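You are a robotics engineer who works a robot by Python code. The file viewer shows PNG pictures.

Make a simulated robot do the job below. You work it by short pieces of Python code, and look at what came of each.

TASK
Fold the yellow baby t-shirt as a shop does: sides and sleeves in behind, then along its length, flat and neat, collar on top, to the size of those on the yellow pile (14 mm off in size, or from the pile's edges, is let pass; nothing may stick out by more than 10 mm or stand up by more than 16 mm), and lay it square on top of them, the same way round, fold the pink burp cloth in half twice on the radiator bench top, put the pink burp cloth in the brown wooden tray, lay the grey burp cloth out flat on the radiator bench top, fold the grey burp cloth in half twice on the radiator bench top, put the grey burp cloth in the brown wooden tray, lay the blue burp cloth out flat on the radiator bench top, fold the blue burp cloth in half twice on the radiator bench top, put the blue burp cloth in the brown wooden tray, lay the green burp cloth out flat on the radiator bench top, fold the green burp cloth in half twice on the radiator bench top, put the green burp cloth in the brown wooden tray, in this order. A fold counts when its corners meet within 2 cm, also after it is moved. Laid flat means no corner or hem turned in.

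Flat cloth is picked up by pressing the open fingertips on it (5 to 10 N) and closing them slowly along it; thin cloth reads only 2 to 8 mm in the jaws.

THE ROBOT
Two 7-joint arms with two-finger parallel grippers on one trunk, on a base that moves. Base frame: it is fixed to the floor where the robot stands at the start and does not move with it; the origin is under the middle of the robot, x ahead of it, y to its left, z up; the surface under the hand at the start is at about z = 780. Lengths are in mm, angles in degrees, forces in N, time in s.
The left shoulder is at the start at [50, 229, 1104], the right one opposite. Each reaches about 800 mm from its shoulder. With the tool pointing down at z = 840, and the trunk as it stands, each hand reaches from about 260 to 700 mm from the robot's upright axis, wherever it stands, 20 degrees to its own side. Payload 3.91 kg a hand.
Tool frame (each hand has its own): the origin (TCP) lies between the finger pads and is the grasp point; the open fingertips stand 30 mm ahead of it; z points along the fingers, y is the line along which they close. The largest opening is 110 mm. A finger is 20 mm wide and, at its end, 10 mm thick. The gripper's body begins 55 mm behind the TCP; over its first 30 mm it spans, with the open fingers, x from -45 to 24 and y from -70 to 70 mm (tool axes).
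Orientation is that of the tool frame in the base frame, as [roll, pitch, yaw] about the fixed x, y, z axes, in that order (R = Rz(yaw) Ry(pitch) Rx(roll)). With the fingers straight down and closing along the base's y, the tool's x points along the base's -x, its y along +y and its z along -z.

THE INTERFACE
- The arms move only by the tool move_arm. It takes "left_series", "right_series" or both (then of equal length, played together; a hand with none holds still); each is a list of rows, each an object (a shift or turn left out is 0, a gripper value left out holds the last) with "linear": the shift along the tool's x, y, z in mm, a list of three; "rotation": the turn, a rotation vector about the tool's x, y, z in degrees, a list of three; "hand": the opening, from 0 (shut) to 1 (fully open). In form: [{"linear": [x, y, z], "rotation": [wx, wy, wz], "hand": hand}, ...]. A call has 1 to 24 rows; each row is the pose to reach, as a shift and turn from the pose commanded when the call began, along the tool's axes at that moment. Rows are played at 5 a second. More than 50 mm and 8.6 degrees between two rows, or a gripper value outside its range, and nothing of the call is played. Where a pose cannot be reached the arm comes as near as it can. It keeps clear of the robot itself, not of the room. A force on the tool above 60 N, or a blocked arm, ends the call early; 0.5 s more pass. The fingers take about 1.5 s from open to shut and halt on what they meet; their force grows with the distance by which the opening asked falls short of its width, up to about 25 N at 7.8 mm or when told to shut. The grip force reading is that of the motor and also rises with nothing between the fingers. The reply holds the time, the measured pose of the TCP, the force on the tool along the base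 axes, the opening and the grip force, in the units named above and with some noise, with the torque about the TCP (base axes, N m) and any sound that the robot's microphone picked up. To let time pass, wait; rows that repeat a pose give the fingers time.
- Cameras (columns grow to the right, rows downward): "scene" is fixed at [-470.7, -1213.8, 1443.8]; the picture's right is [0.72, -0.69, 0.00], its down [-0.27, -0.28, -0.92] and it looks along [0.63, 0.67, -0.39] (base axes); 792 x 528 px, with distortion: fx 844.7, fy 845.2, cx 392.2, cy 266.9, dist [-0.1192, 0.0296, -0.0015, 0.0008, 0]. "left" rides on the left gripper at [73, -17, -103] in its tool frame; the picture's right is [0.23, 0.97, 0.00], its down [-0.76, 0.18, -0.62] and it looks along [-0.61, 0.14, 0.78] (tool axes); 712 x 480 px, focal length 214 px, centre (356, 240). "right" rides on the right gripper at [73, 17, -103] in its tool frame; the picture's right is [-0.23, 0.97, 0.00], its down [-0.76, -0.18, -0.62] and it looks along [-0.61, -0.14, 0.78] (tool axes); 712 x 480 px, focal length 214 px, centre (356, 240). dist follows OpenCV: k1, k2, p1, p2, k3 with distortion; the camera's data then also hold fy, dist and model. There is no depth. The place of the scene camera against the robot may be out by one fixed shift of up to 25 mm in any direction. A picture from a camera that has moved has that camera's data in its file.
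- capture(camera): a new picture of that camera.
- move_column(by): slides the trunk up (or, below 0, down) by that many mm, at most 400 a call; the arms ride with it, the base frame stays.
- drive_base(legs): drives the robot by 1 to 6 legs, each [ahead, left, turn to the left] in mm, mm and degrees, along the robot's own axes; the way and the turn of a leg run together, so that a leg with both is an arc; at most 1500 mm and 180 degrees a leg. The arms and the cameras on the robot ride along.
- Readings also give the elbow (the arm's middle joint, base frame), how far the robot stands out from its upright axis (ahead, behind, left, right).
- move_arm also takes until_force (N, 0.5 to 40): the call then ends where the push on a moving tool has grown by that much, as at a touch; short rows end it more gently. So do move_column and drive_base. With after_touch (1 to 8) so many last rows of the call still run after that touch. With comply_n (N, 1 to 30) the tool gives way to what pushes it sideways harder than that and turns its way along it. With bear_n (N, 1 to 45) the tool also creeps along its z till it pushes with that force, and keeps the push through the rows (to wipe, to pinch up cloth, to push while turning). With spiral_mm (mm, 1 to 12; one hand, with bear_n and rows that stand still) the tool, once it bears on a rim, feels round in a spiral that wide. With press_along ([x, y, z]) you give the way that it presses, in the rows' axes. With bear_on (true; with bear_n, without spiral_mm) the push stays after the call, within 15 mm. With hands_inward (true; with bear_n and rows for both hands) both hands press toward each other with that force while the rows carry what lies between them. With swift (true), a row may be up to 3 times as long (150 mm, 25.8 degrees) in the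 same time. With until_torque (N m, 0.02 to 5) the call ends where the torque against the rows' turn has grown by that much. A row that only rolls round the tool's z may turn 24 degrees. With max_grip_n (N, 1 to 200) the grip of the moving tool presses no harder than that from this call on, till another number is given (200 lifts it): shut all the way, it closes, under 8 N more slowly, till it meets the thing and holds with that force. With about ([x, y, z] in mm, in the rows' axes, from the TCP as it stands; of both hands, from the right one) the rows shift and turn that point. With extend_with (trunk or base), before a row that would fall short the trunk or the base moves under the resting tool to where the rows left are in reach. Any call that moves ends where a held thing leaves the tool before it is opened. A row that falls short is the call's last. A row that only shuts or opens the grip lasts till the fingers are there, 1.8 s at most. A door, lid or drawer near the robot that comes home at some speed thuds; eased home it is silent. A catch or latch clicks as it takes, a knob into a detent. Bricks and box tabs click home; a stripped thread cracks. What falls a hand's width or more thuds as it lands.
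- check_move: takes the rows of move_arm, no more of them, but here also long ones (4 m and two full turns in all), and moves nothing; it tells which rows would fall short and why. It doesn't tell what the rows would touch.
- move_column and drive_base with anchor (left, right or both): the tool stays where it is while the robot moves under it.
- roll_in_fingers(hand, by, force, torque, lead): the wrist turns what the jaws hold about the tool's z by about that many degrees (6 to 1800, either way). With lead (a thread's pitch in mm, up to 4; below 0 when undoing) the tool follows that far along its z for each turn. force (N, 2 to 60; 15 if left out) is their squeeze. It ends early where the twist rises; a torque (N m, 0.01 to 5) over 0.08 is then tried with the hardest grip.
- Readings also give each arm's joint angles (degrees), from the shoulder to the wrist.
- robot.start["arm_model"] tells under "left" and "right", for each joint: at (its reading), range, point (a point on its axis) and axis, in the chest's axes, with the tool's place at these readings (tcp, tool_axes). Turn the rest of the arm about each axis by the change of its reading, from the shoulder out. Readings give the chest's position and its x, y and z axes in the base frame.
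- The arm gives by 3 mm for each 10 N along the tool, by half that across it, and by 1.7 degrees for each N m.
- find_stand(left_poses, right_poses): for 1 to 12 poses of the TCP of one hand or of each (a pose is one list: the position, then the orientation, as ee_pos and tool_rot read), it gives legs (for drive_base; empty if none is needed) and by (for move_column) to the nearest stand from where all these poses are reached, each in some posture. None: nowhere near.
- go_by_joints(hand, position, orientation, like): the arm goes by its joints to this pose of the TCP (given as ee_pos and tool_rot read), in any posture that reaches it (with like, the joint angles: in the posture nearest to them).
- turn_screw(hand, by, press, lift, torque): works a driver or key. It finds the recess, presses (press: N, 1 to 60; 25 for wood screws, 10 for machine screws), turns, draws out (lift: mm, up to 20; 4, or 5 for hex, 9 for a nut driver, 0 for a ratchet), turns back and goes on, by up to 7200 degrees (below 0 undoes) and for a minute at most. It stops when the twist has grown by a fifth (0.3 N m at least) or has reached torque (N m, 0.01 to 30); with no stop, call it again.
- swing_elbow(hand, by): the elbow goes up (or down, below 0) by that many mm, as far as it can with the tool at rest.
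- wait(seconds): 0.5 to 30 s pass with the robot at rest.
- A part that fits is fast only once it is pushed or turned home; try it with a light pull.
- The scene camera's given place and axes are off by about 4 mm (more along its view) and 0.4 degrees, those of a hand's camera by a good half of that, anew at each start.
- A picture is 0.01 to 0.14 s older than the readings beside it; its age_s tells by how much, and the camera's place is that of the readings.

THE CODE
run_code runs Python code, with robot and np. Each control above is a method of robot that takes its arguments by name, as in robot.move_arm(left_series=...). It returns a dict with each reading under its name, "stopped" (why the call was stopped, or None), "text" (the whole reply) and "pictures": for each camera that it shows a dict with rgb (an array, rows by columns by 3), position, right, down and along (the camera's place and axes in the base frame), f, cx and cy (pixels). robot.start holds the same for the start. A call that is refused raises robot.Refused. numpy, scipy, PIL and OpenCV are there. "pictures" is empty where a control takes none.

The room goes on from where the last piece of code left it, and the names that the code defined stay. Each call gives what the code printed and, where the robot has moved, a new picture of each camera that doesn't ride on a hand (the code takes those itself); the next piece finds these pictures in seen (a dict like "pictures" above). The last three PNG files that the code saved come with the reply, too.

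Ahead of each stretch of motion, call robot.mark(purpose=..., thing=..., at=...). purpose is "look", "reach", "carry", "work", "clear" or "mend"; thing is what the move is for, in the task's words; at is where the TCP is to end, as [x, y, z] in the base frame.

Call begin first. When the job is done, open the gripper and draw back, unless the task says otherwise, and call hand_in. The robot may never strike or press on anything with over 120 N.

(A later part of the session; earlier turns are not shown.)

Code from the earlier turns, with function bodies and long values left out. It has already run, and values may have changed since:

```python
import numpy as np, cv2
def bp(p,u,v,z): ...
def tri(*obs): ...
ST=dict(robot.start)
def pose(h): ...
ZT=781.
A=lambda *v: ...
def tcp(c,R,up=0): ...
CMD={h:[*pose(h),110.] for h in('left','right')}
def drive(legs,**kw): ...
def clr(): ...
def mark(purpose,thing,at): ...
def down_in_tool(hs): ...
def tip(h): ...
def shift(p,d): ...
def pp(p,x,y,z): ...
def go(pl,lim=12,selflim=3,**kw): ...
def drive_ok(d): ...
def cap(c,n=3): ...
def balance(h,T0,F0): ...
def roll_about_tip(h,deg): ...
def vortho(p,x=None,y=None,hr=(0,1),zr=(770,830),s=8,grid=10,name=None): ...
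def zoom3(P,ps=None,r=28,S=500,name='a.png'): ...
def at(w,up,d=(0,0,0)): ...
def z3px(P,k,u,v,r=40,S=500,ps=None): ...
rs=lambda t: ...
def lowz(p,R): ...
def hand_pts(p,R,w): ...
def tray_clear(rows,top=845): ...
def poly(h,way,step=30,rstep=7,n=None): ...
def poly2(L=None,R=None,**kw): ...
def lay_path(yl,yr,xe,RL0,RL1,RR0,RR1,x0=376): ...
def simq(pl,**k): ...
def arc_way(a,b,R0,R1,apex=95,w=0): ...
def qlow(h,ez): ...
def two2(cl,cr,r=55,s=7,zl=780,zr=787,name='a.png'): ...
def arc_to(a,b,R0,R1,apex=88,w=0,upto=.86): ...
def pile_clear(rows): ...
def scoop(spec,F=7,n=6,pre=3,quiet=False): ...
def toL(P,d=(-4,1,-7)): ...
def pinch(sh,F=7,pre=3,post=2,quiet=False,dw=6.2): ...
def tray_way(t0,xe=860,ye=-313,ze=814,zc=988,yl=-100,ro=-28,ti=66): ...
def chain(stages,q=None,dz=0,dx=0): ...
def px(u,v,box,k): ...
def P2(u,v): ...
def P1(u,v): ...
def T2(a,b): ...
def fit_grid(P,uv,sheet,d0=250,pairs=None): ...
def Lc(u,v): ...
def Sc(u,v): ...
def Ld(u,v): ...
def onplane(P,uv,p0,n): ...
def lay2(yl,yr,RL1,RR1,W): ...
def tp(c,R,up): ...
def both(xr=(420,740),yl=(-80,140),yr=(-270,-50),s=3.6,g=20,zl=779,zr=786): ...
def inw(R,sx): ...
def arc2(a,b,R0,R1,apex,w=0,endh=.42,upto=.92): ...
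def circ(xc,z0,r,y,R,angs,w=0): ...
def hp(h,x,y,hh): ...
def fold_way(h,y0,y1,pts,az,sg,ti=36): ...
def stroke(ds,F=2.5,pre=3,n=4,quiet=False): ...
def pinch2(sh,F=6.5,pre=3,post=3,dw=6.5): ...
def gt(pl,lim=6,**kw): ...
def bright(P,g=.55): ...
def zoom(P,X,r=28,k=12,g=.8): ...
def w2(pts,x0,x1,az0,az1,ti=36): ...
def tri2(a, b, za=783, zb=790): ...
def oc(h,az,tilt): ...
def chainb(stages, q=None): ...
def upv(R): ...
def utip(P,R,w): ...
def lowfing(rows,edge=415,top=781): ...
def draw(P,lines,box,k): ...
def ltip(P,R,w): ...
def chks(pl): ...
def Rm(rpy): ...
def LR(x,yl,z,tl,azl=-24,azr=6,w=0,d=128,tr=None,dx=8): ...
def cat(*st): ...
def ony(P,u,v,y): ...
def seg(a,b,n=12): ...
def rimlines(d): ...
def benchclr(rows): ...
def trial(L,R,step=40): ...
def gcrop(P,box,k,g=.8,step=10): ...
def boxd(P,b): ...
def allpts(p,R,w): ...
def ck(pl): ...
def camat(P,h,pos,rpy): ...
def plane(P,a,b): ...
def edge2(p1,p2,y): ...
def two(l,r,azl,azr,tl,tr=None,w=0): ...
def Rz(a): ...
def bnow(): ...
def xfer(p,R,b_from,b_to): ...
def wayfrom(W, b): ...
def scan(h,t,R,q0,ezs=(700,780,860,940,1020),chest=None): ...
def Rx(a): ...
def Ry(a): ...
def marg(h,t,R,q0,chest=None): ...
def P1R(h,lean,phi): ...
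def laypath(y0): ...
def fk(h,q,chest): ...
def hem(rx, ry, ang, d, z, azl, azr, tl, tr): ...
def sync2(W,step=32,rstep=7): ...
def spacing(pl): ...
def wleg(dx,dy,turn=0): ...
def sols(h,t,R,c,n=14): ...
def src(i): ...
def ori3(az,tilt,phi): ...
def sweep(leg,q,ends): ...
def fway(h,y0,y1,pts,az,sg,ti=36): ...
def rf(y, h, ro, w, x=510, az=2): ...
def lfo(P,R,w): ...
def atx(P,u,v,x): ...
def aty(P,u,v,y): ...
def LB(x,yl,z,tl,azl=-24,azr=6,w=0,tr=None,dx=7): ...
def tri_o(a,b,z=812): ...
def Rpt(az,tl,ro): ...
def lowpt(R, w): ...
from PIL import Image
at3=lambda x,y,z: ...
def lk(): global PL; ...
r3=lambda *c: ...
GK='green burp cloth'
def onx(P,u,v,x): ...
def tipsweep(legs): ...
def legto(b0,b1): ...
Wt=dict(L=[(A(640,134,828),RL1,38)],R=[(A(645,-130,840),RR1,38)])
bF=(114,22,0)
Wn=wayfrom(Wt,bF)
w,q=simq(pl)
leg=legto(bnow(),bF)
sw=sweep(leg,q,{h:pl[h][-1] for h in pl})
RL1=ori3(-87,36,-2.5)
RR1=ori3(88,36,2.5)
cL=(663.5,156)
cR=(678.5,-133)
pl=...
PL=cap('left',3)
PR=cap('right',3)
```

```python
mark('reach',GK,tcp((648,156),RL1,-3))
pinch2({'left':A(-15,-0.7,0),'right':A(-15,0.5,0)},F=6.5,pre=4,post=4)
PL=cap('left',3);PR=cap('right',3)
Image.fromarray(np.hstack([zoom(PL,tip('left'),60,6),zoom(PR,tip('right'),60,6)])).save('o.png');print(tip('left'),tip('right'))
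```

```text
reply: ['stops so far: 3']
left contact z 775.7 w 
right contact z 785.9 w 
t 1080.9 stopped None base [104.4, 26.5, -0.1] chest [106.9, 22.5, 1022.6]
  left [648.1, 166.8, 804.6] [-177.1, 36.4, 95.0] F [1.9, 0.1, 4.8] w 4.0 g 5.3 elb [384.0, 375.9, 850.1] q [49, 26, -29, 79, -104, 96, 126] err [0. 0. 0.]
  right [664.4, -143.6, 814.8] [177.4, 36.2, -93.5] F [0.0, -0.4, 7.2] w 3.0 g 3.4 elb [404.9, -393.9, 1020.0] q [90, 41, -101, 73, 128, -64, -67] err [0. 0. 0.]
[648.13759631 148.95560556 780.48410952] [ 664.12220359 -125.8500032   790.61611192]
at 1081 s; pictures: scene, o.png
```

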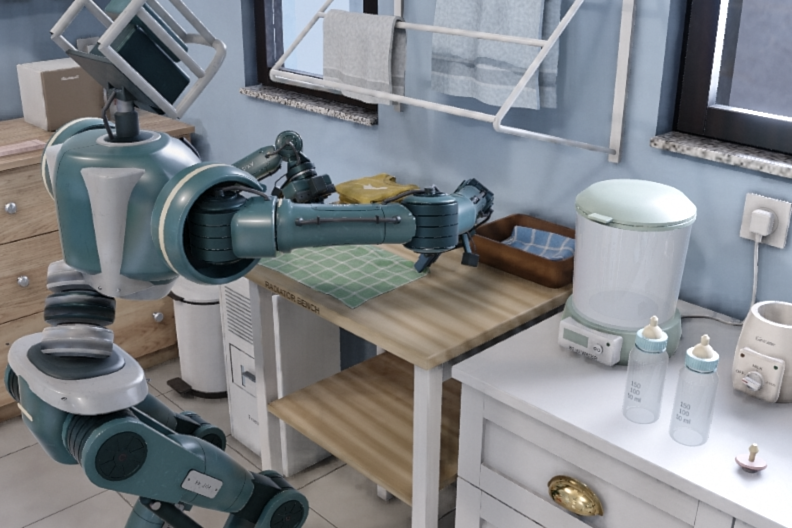

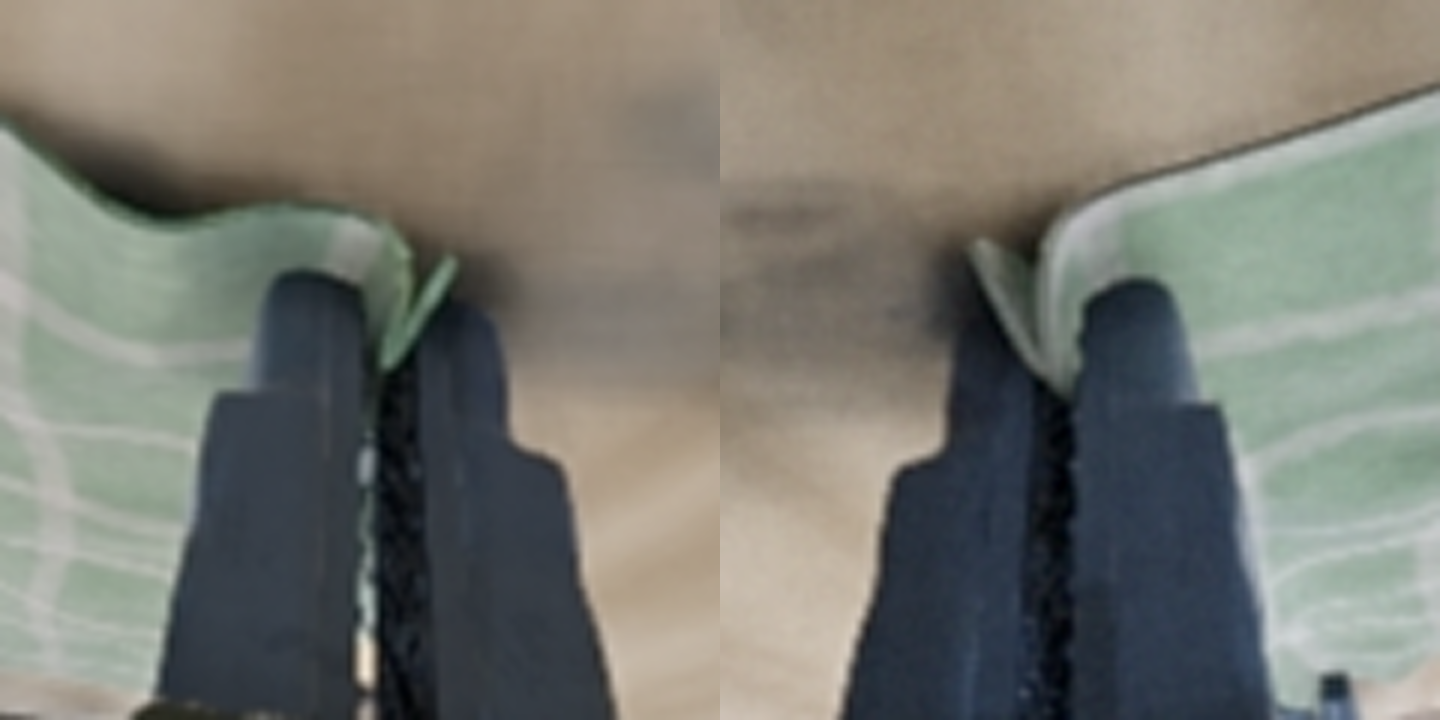

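```python
tl,tr=tip('left'),tip('right')
RLf=ori3(-88,36,7);RRf=ori3(87,36,-7)
W1=dict(L=[(tl+A(0,0,6),RL1,0),(tl+A(-6,-1,26),RL1,0),(A(614,140,838),RLf,0)],R=[(tr+A(0,0,6),RR1,0),(tr+A(-6,0,26),RR1,0),(A(632,-129,848),RRf,0)])
WL=fway('left',136,131,[(518,46,12),(490,30,17),(468,16,20),(455,6,20)],-88,1,36)
WR=fway('right',-136,-143,[(536,50,12),(510,34,17),(490,19,20),(478,9,20)],87,-1,36)
q=chainb([W1,dict(base=(-72,0,0)),dict(L=WL,R=WR)])
b=bnow();b2=(b[0]-72,b[1],b[2]);Wn=wayfrom(dict(L=WL,R=WR),b2)
c=ck(sync2(cat(W1,Wn),step=20));print(c)
pl=sync2(W1,step=14)
mark('work',GK,pl['left'][-1][0]+A(-72,0,0));go(pl,quiet=True);print(ST['left_width'],ST['right_width'],ST['left_grasp_force'],ST['right_grasp_force'])
if not ST['stopped'] and min(ST['left_width'],ST['right_width'])>1.2: drive([[-72,0,0]])
PL=cap('left',3);PR=cap('right',3)
Image.fromarray(np.hstack([bright(PL,.8)['rgb'],bright(PR,.8)['rgb']])).save('a.png')
both((400,660),(50,210),(-200,-40),4,10,778,787);print(tip('left'),tip('right'))
```

```text
{'left': (53, 'wrist', 'lstrut'), 'lefterr': 0.0, 'right': (55, 'fore', 'bar'), 'righterr': 0.0, 'self': (237, 'fing', 'fing')} {'left': [47, 29, -26, 98, -105, 97, 133], 'right': [98, 51, -101, 93, 120, -57, -57]} tray [np.float64(301.8), np.float64(56.3)]
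base [  35.   22. 1023.] {'left': (55, 'wrist', 'lstrut'), 'right': (55, 'wrist', 'bar')} {'left': [542.0, 140.0, 838.0], 'right': [560.0, -129.0, 848.0]}
{'left': (108, 'wrist', 'lstrut'), 'lefterr': 0.0, 'right': (95, 'wrist', 'bar'), 'righterr': 0.0, 'self': (240, 'fing', 'fing')} {'left': [24, 38, -23, 126, -116, 84, 135], 'right': [96, 69, -108, 121, 95, -38, -47]} tray [np.float64(365.4), np.float64(202.7)]
every row is in reach
{'left': (53, 'wrist', 'lstrut'), 'right': (55, 'fore', 'bar'), 'self': (237, 'fing', 'fing')}
  reply: ['stops so far: 3']
2.5 3.0 25.1 2.7
t 1083.7 stopped None base [36.4, 26.2, -0.4] chest [36.9, 22.8, 1022.7]
  left [540.1, 157.4, 858.9] [171.7, 35.3, 86.8] F [0.2, -0.4, 0.0] w 2.5 g 25.4 elb [301.0, 396.9, 851.0] q [47, 30, -27, 98, -104, 97, 133] err [0. 0. 0.]
  right [556.4, -145.9, 867.2] [-171.7, 35.7, -88.2] F [-0.4, -0.2, -0.7] w 3.0 g 2.7 elb [294.0, -437.1, 1048.0] q [98, 51, -102, 93, 120, -56, -57] err [0. 0. 0.]
[543.46636296 140.0308513  834.67232422] [ 560.18442453 -128.44964533  843.09267222]
at 1084 s; pictures: scene, a.png, o.png
```

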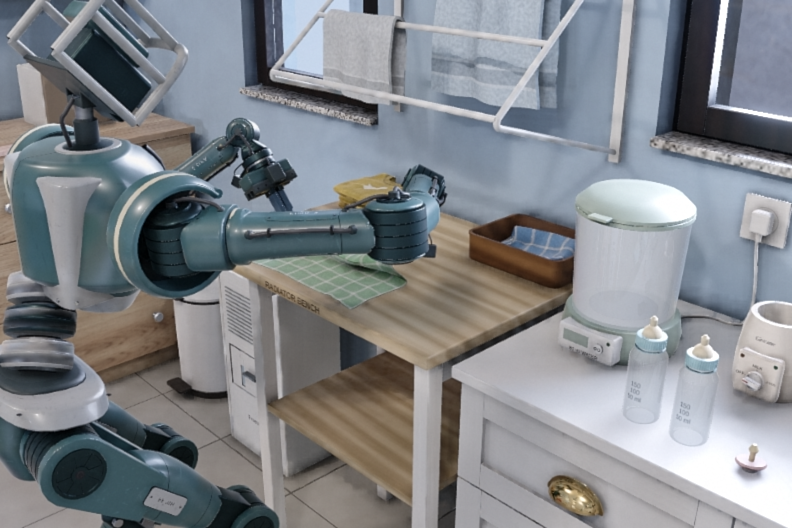

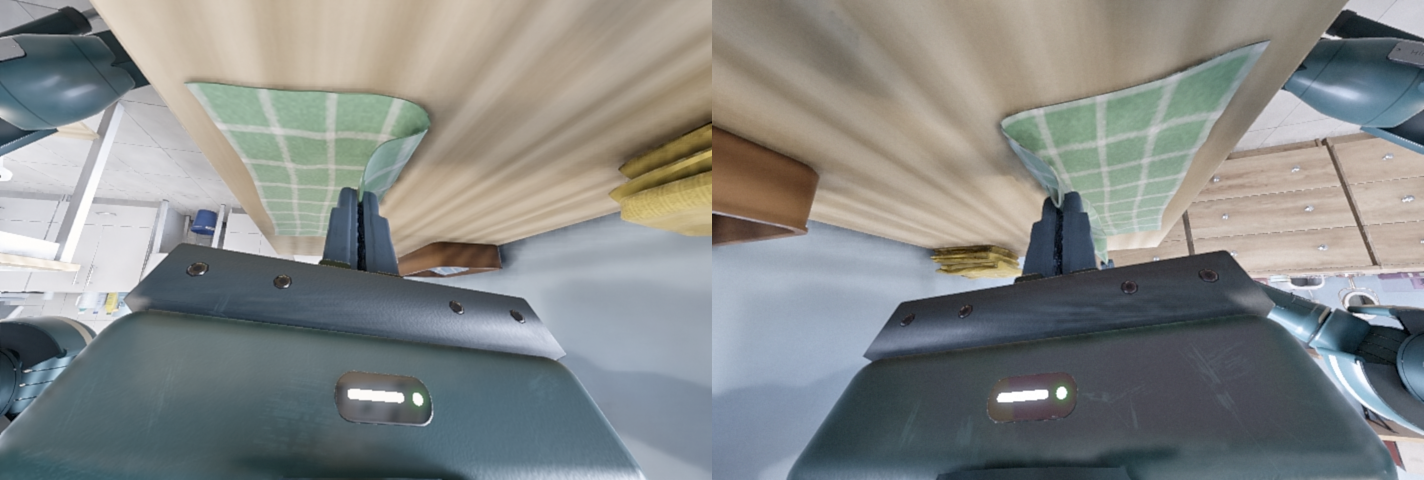

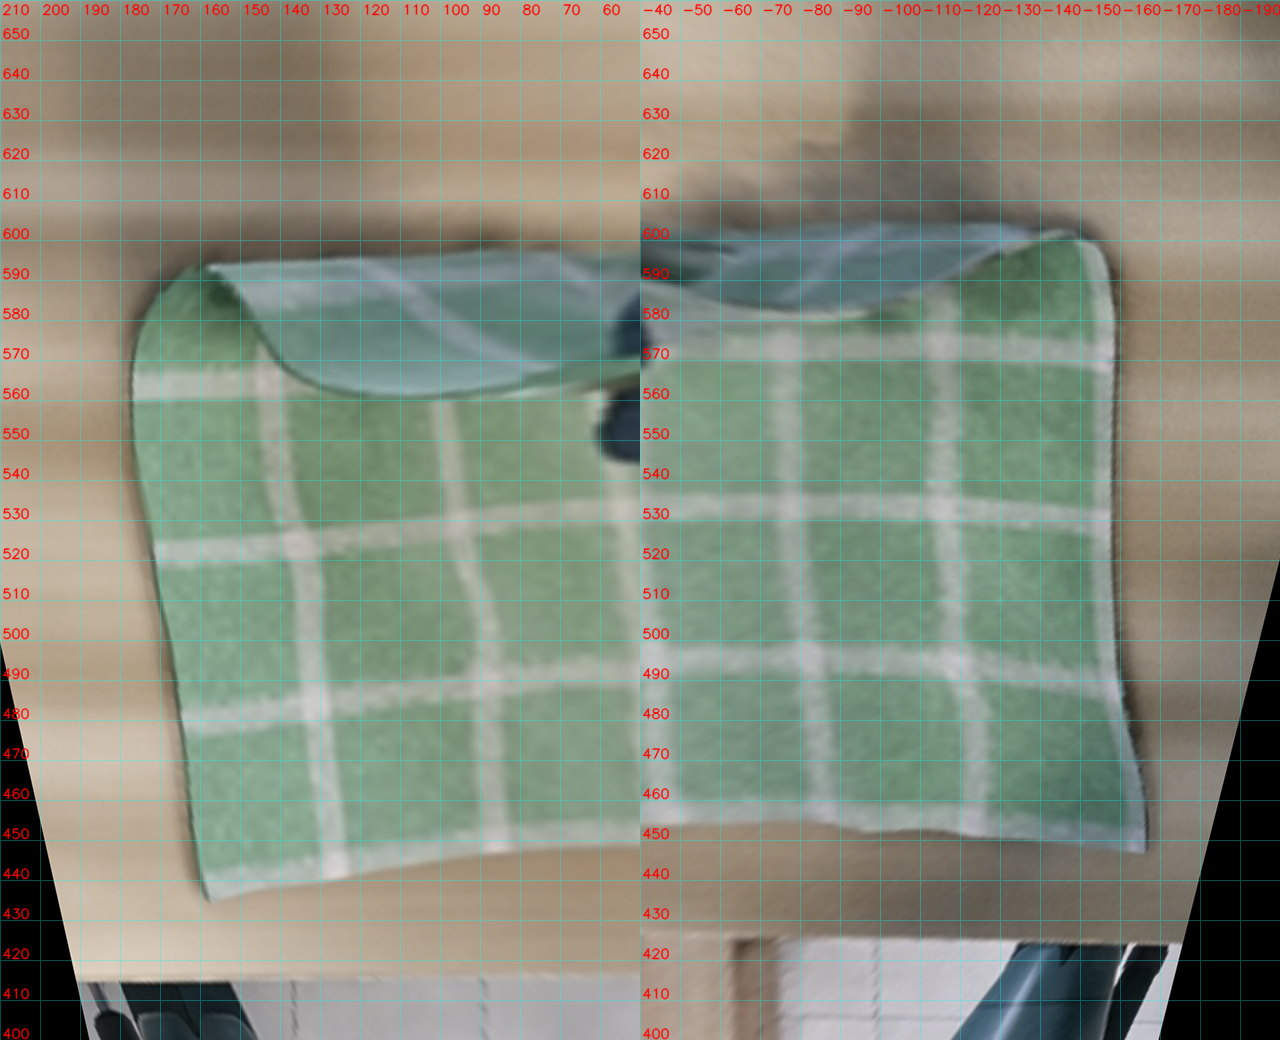

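```python
WL=fway('left',136,130,[(520,46,12),(497,30,17),(479,16,20),(468,6,20)],-88,1,36)
WR=fway('right',-133,-140,[(535,50,12),(510,34,17),(489,19,20),(477,9,20)],87,-1,36)
pl=sync2(dict(L=WL,R=WR),step=16);print([round(lowz(*pl[h][-1][:2]),1) for h in pl],[benchclr(pl[h]) for h in pl])
mark('work',GK,pl['left'][-1][0]);go(pl)
PL=cap('left',3);PR=cap('right',3)
Image.fromarray(np.hstack([gcrop(PL,(220,90,520,290),2.6,.9,20),gcrop(PR,(190,90,490,290),2.6,.9,20)])).save('a.png')
both((400,620),(50,210),(-200,-40),4,10,778,787);print(tip('left'),tip('right'))
```

```text
[np.float64(816.4), np.float64(826.4)] [(0.0, 'top', 6), (7.1, 'top', 6)]
{'left': (93, 'wrist', 'lstrut'), 'right': (84, 'wrist', 'bar'), 'self': (237, 'fing', 'fing')}
  reply: ['stops so far: 3']
t 1085.7 stopped None base [36.1, 26.2, -0.4] chest [36.7, 22.9, 1021.6]
  left [459.5, 147.4, 811.8] [156.2, 33.6, 78.4] F [0.1, -0.3, -0.1] w 2.5 g 24.7 elb [215.0, 435.9, 807.1] q [26, 38, -25, 124, -115, 83, 135] err [ 0.4  0.1 -0. ]
  right [467.9, -157.6, 822.2] [-155.9, 33.7, -78.8] F [-0.3, -0.4, -0.6] w 3.0 g 2.8 elb [217.1, -487.9, 1032.1] q [98, 68, -110, 121, 96, -38, -47] err [ 0.1 -0.4  0.4]
[(192, 'wrist', 'lstrut'), (189, 'wrist', 'bar')] (238, 'fing', 'fing')
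[468. 130. 789.] [ 477. -140.  799.]
at 1086 s; pictures: scene, a.png, o.png
```

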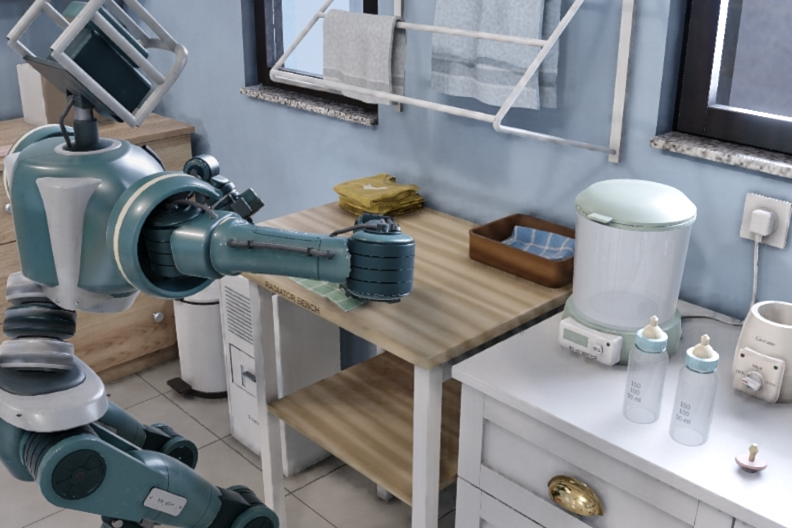

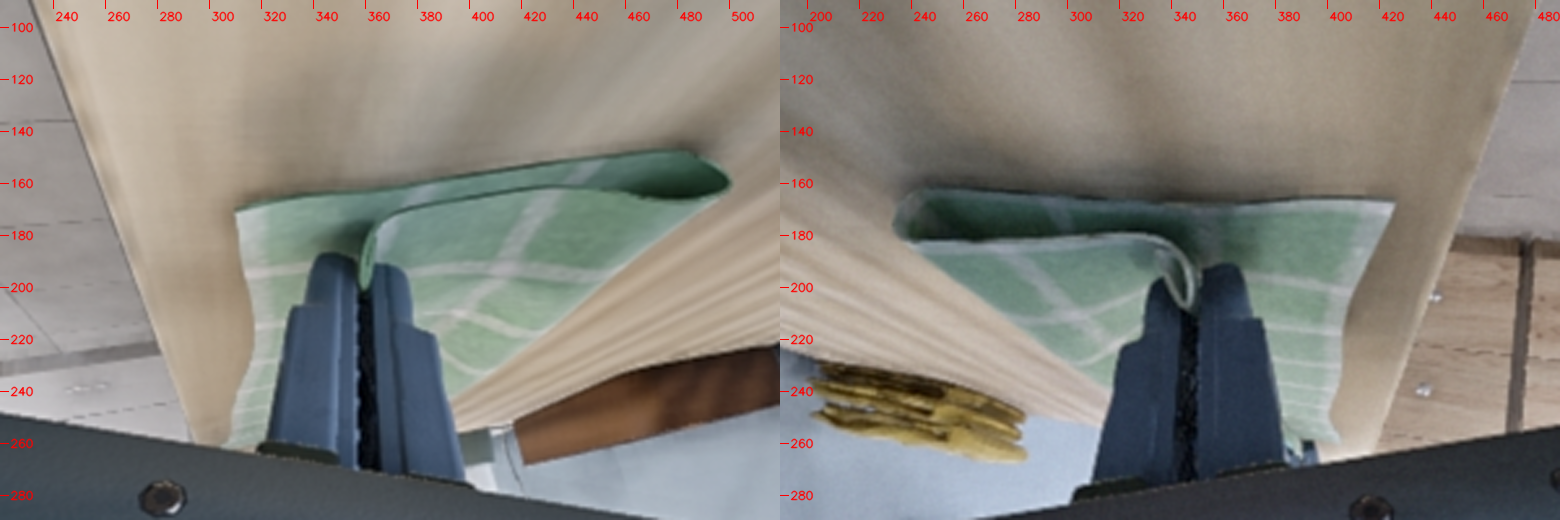

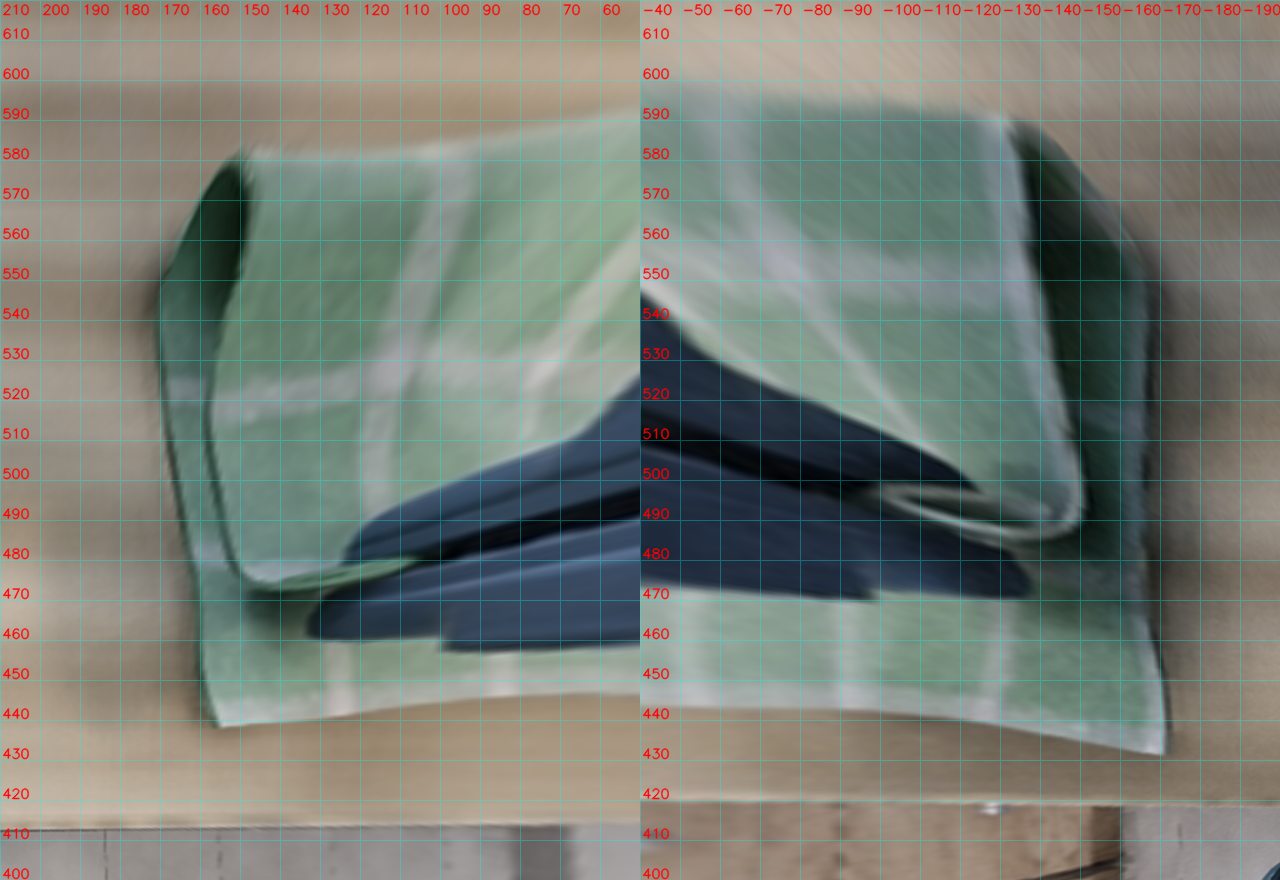

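```python
(pl_,Rl,_),(pr_,Rr,_)=CMD['left'],CMD['right']
rows=lambda p,R,s,e:[(p+A(e*.4,0,0),R,0),(p+A(e*.8,0,0),R,0),(p+A(e,0,0),R,0),(p+A(e-5,0,2),R,13),(p+A(e-11,0,6),R,24),(p+A(e-17,0,10),R,30),(p+A(e-21,2*s,18),R,30)]
pl={'left':rows(pl_,Rl,1,5),'right':rows(pr_,Rr,-1,-12)}
RLs=ori3(-86,30,6);RRs=ori3(87,30,-6)
sv={h:list(CMD[h]) for h in CMD}
for h in pl: CMD[h]=list(pl[h][-1])
p2=poly2(L=[(A(450,128,828),RLs,30)],R=[(A(444,-138,838),RRs,30)],step=14)
for h in pl: CMD[h]=sv[h];pl[h]+=p2[h]
mark('clear',GK,pl['left'][-1][0]);go(pl)
PL=cap('left',4);PR=cap('right',4)
Image.fromarray(np.hstack([gcrop(PL,(220,50,580,290),2.2,.9,20),gcrop(PR,(130,50,490,290),2.2,.9,20)])).save('a.png')
both((400,620),(20,200),(-200,-20),4,10,779,788);print(tip('left'),tip('right'))
```

```text
{'left': (140, 'wrist', 'lstrut'), 'right': (142, 'wrist', 'bar'), 'self': (232, 'fing', 'fing')}
  reply: ['stops so far: 3']
t 1088.6 stopped None base [36.1, 26.2, -0.4] chest [36.6, 22.8, 1021.7]
  left [446.0, 143.2, 854.6] [173.1, 29.7, 90.4] F [0.3, 0.0, -0.1] w 30.0 g 0.0 elb [269.9, 418.0, 834.2] q [40, 34, -28, 121, -106, 101, 151] err [-0.2  0.4  0.8]
  right [440.0, -153.2, 864.6] [-173.0, 29.7, -89.5] F [0.0, -0.3, -0.9] w 30.5 g 0.1 elb [229.8, -480.0, 1053.1] q [104, 65, -105, 121, 107, -57, -38] err [-0.5 -0.4  0.8]
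[(139, 'wrist', 'lstrut'), (144, 'wrist', 'bar')] (233, 'fing', 'fing')
[450. 128. 828.] [ 444. -138.  838.]
at 1089 s; pictures: scene, a.png, o.png
```

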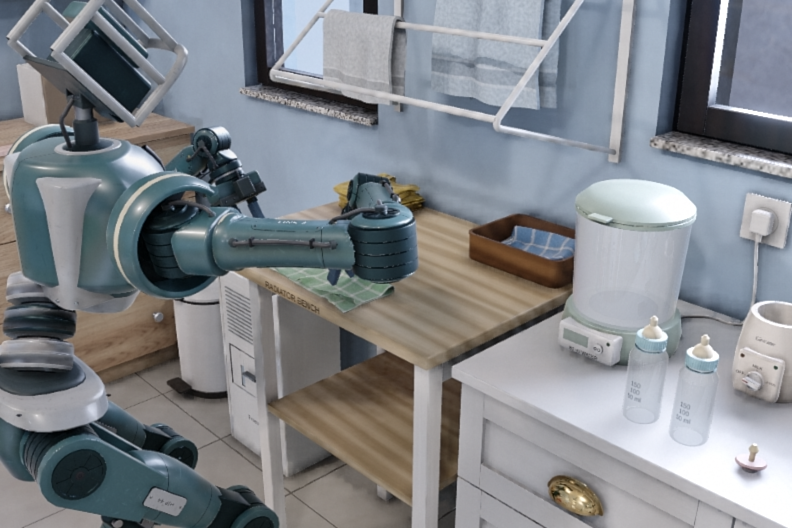

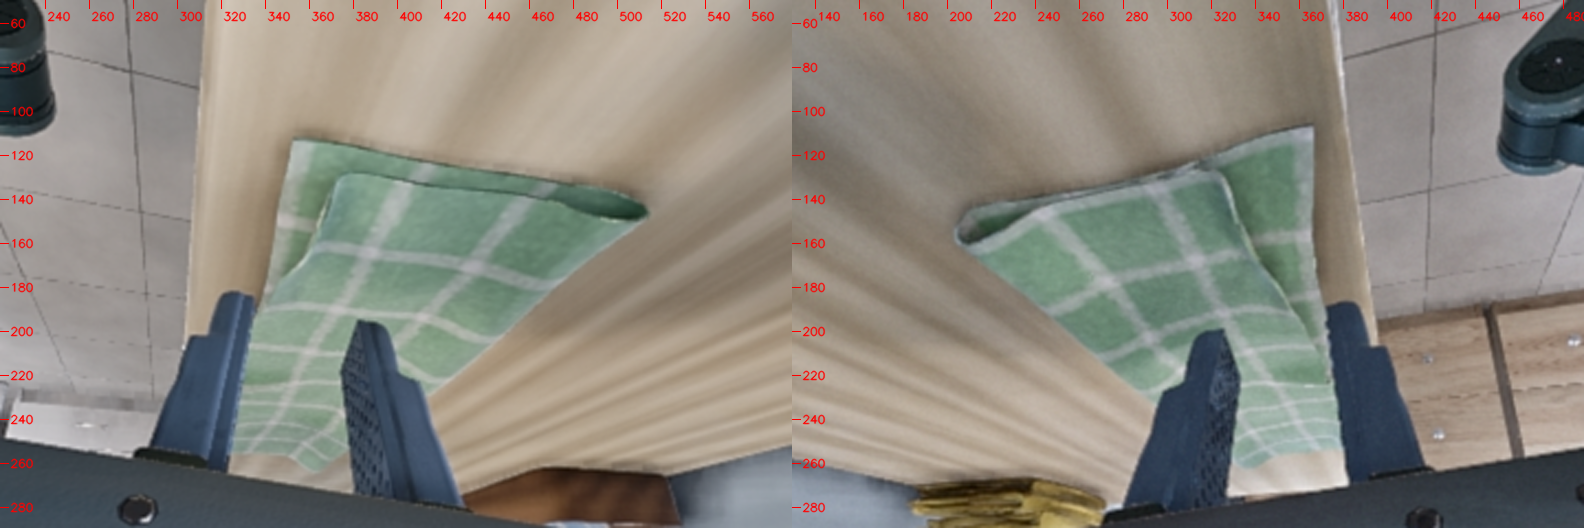

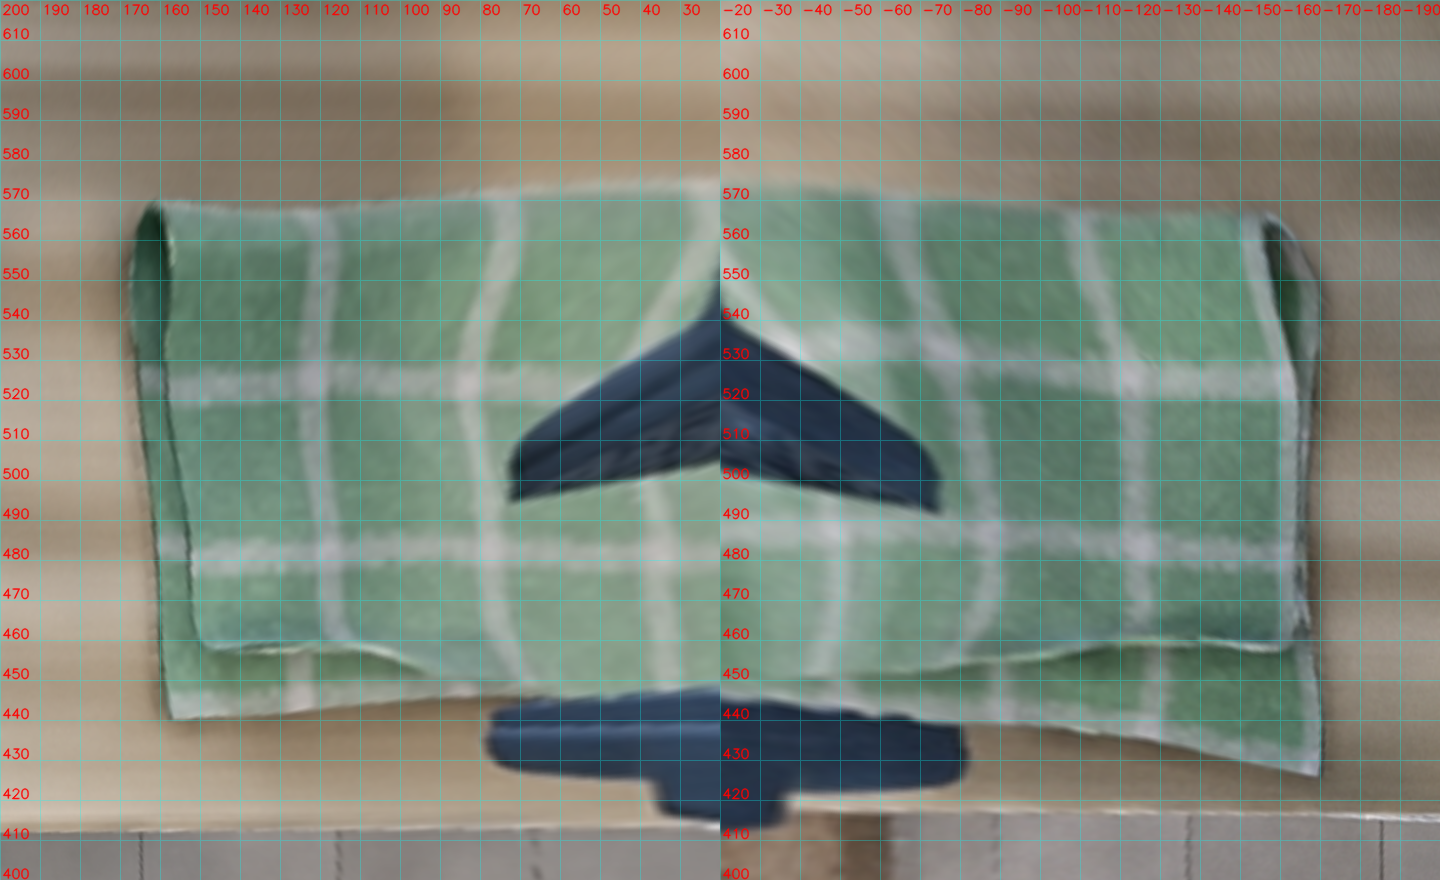

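```python
PL=cap('left',10);PR=cap('right',10)
Image.fromarray(np.hstack([gcrop(PL,(335,100,415,190),10,1.),gcrop(PR,(295,100,375,190),10,1.)])).save('a.png')
PS=cap('scene',8);Image.fromarray(gcrop(PS,(300,265,410,325),14,.9)).save('b.png')
Image.fromarray(np.hstack([zoom(PR,(460,150,792),24,15,.9),zoom(PL,(455,-150,785),24,15,.9)])).save('c.png')
print(PL['position'],PR['position'])
```

```text
[416.6575  255.4345  907.73125] [ 409.38736 -265.30672  915.52408]
at 1089 s; pictures: a.png, b.png, c.png
```

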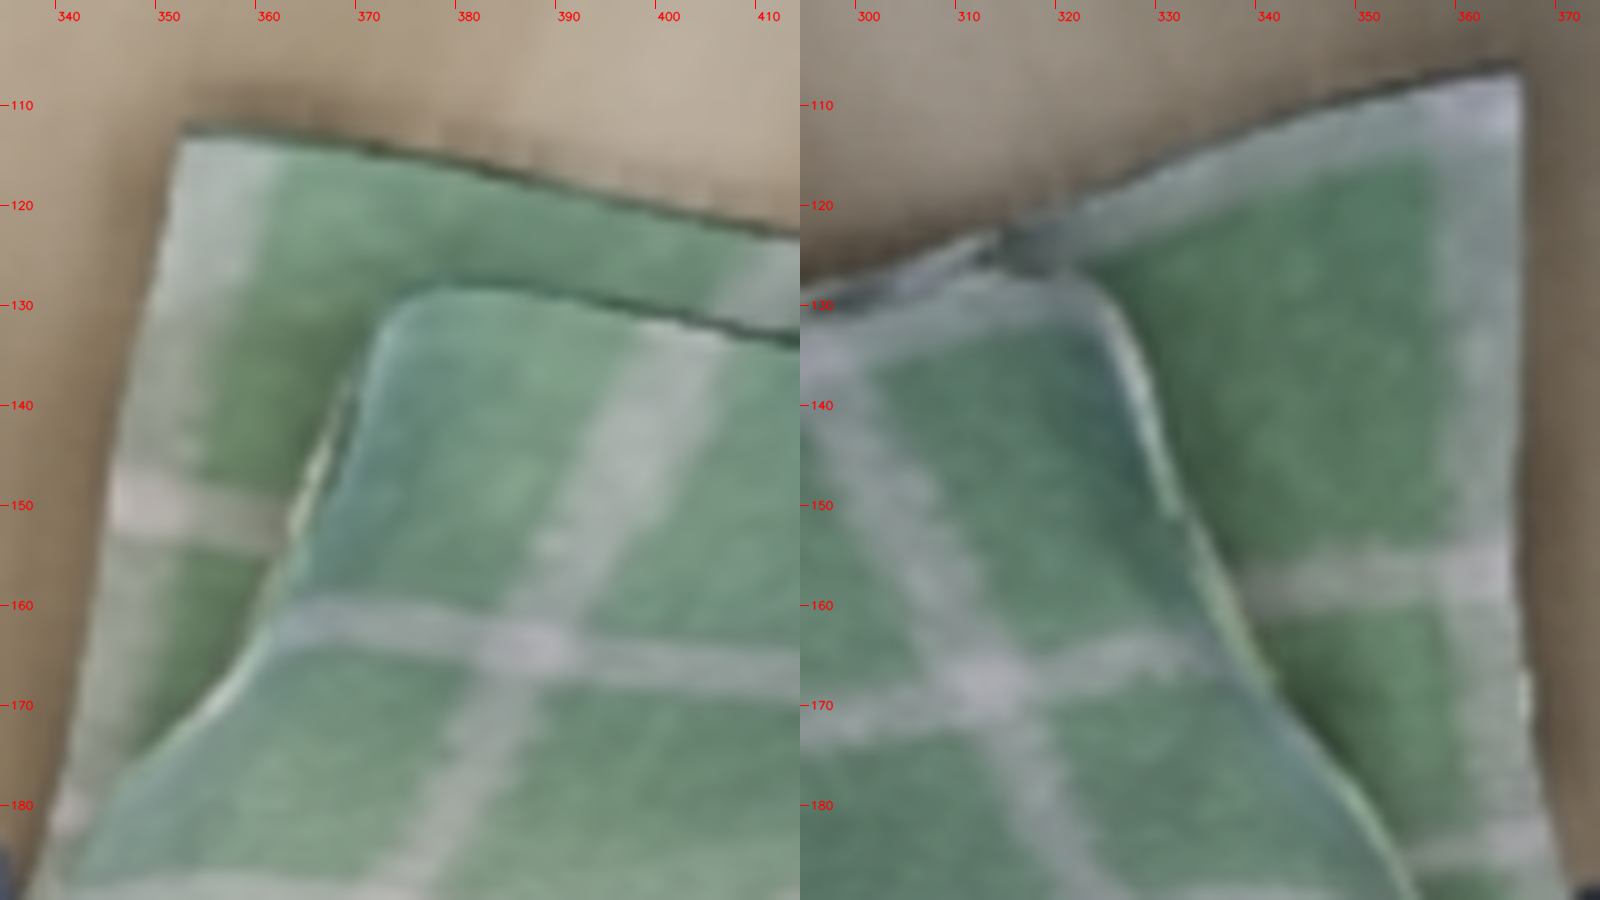

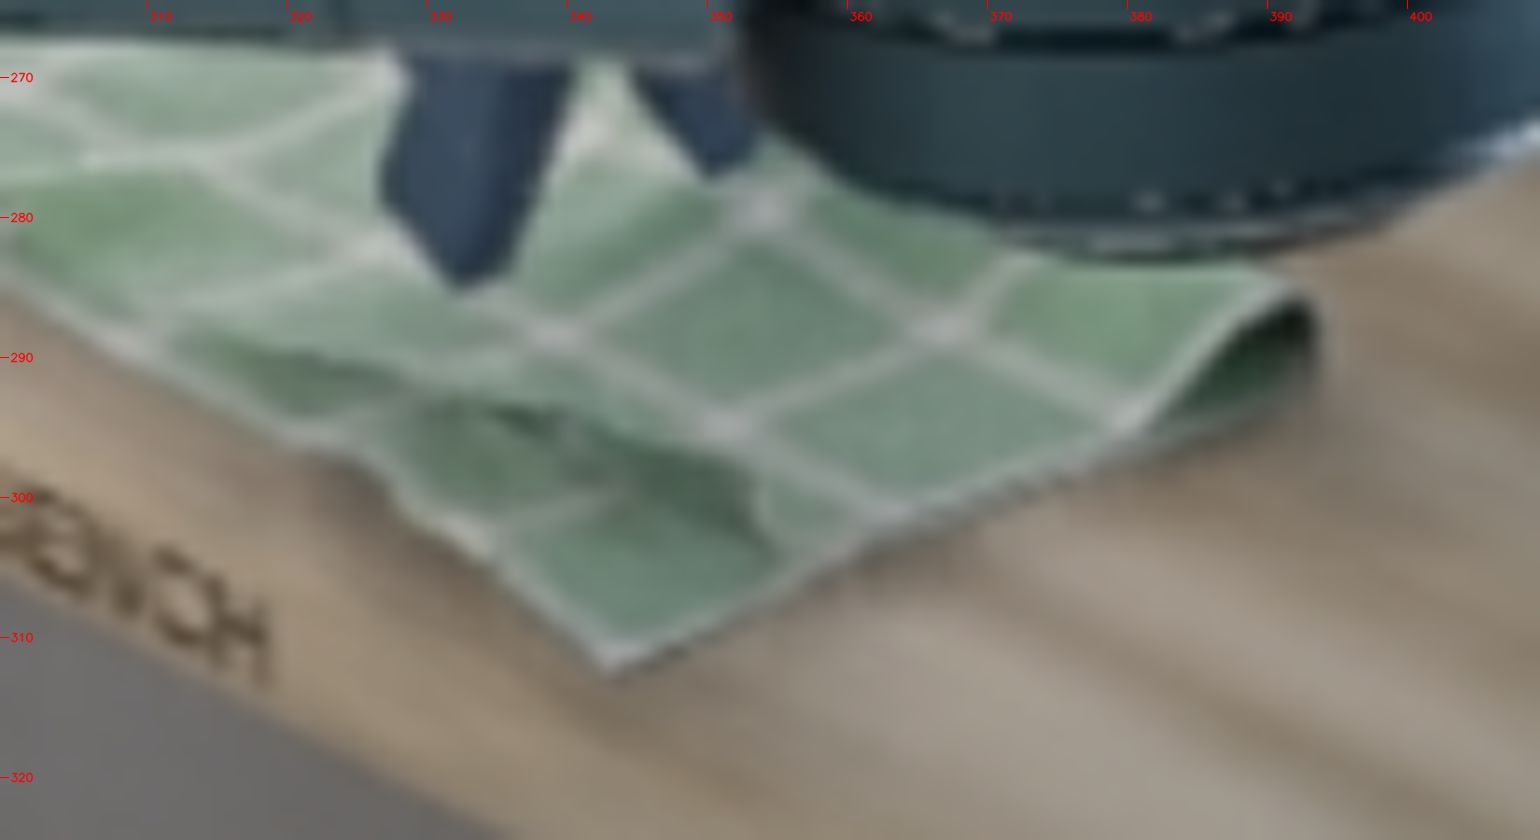

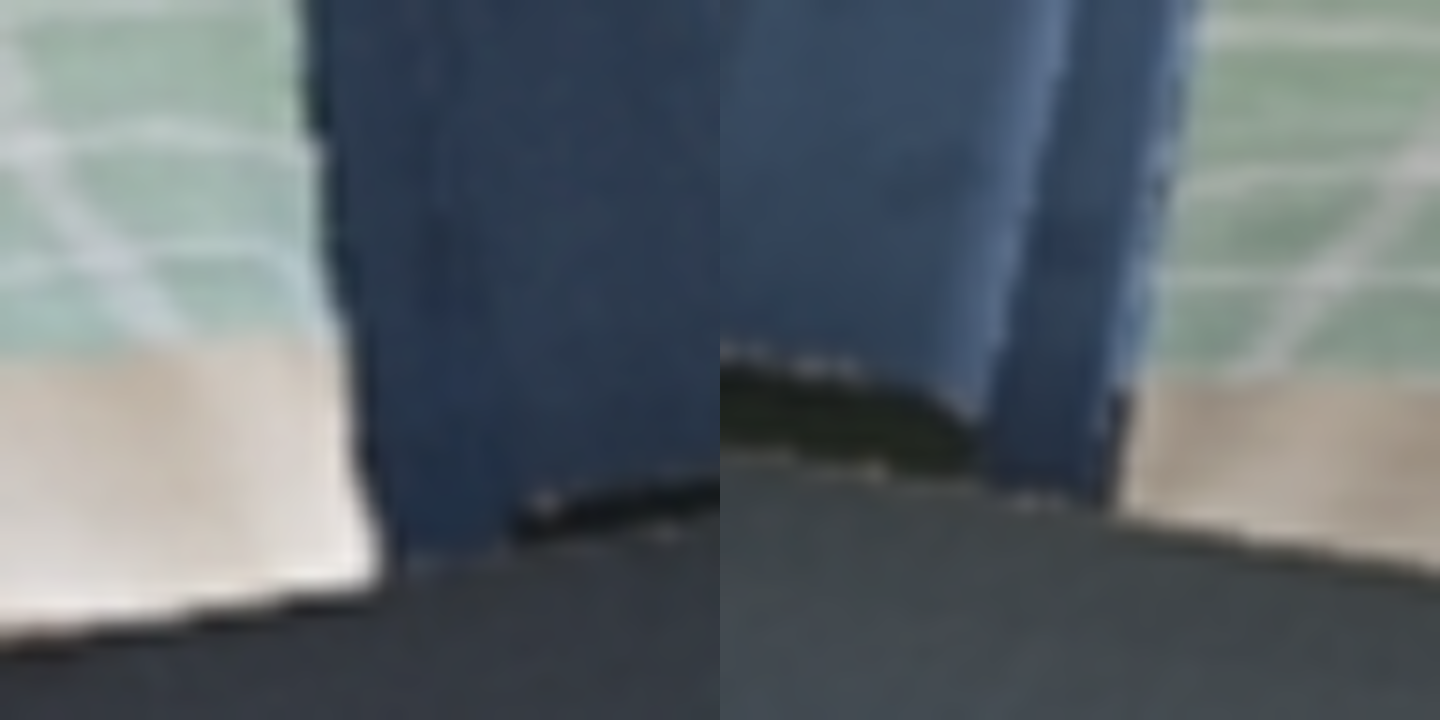

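```python
print('R flange corner',tri((PR,331.5,151),(PS,352.5,298.5)),'bottom corner',tri((PR,366.5,107),(PS,342.7,312.3)),'base of flange',tri((PR,323,128),(PS,355.5,305)))
print('R stripe end',tri((PR,341,167),(PS,337,293.5)))
for z in(779,790,800,805): print(z,bp(PL,363,152,z).round(),bp(PL,346,176,z).round(),bp(PR,355,185,z+9).round())
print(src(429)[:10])
```

```text
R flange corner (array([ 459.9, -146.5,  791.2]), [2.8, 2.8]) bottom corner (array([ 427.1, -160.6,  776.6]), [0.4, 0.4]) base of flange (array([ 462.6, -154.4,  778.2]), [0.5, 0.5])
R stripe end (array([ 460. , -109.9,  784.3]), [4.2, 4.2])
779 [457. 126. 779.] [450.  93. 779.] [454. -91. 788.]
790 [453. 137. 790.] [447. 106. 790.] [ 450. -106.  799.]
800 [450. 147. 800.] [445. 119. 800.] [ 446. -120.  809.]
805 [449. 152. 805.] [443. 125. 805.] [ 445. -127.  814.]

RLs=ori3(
at 1089 s; pictures: none, as the robot has not moved
```

```python
RLs=ori3(-86,25,0);RRs=ori3(87,25,0)
cL=(456,84);cR=(458,-66)
mark('work',GK,tcp((453,166),RLs,0))
pl=poly2(L=[(tp((455,90),RLs,24),RLs,0),(tp(cL,RLs,8),RLs,0),(tp(cL,RLs,1),RLs,0)],R=[(tp((456,-72),RRs,34),RRs,0),(tp(cR,RRs,17),RRs,0),(tp(cR,RRs,10),RRs,0)],step=11)
go(pl,quiet=True);print(ST['left_ft_force'],ST['right_ft_force'])
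Lp,Rp_=CMD['left'][0].copy(),CMD['right'][0].copy()
dl=[(0,0)]*4+[(0,3),(0,10),(0,20),(-1,31),(-1,42),(-2,53),(-3,63),(-3,72),(-3,79)];dr=[(0,0)]*4+[(-1,-3),(-4,-12),(-7,-24),(-10,-38),(-13,-52),(-16,-66),(-18,-79),(-20,-91),(-21,-100)]
pl={'left':[(Lp+A(*d,0),RLs,0) for d in dl],'right':[(Rp_+A(*d,0),RRs,0) for d in dr]}
go(pl,bear_n=2.3,press_along=down_in_tool(['left','right']))
for h in('left','right'): print(h,round(pose(h)[0][2]-tcp((0,0),CMD[h][1])[2]+ZT,1),tip(h))
PL=cap('left',4);PR=cap('right',4)
Image.fromarray(np.hstack([gcrop(PL,(260,110,540,290),2.8,.9,20),gcrop(PR,(170,110,450,290),2.8,.9,20)])).save('a.png')
both((400,620),(20,200),(-200,-20),4,10,779,788)
```

```text
{'left': (131, 'wrist', 'bar'), 'right': (123, 'wrist', 'bar'), 'self': (100, 'fing', 'fing')}
  reply: ['stops so far: 3']
[0.1, -0.2, 0.2] [-0.1, -0.2, -0.6]
{'left': (142, 'wrist', 'lstrut'), 'right': (138, 'wrist', 'bar'), 'self': (100, 'fing', 'fing')}
  reply: ['stops so far: 3']
t 1094.4 stopped None base [36.1, 26.2, -0.4] chest [36.5, 23.0, 1022.1]
  left [452.7, 168.6, 808.5] [-179.8, 25.1, 93.9] F [0.3, -0.4, 0.0] w 0.0 g 20.0 elb [257.9, 434.1, 838.1] q [39, 38, -32, 115, -105, 100, 147] err [0. 0. 0.]
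  right [436.0, -171.6, 815.3] [-179.9, 25.0, -92.8] F [-0.3, 0.5, 1.8] w 0.0 g 17.8 elb [238.9, -475.9, 1040.9] q [99, 64, -108, 118, 105, -60, -40] err [0. 0. 0.]
[(144, 'wrist', 'lstrut'), (158, 'wrist', 'bar')] (280, 'fing', 'fing')
left 777.9 [453.4610791  155.89644197 781.33310154]
right 784.7 [ 436.67164054 -158.93916565  788.1108078 ]
at 1094 s; pictures: scene, a.png, o.png
```

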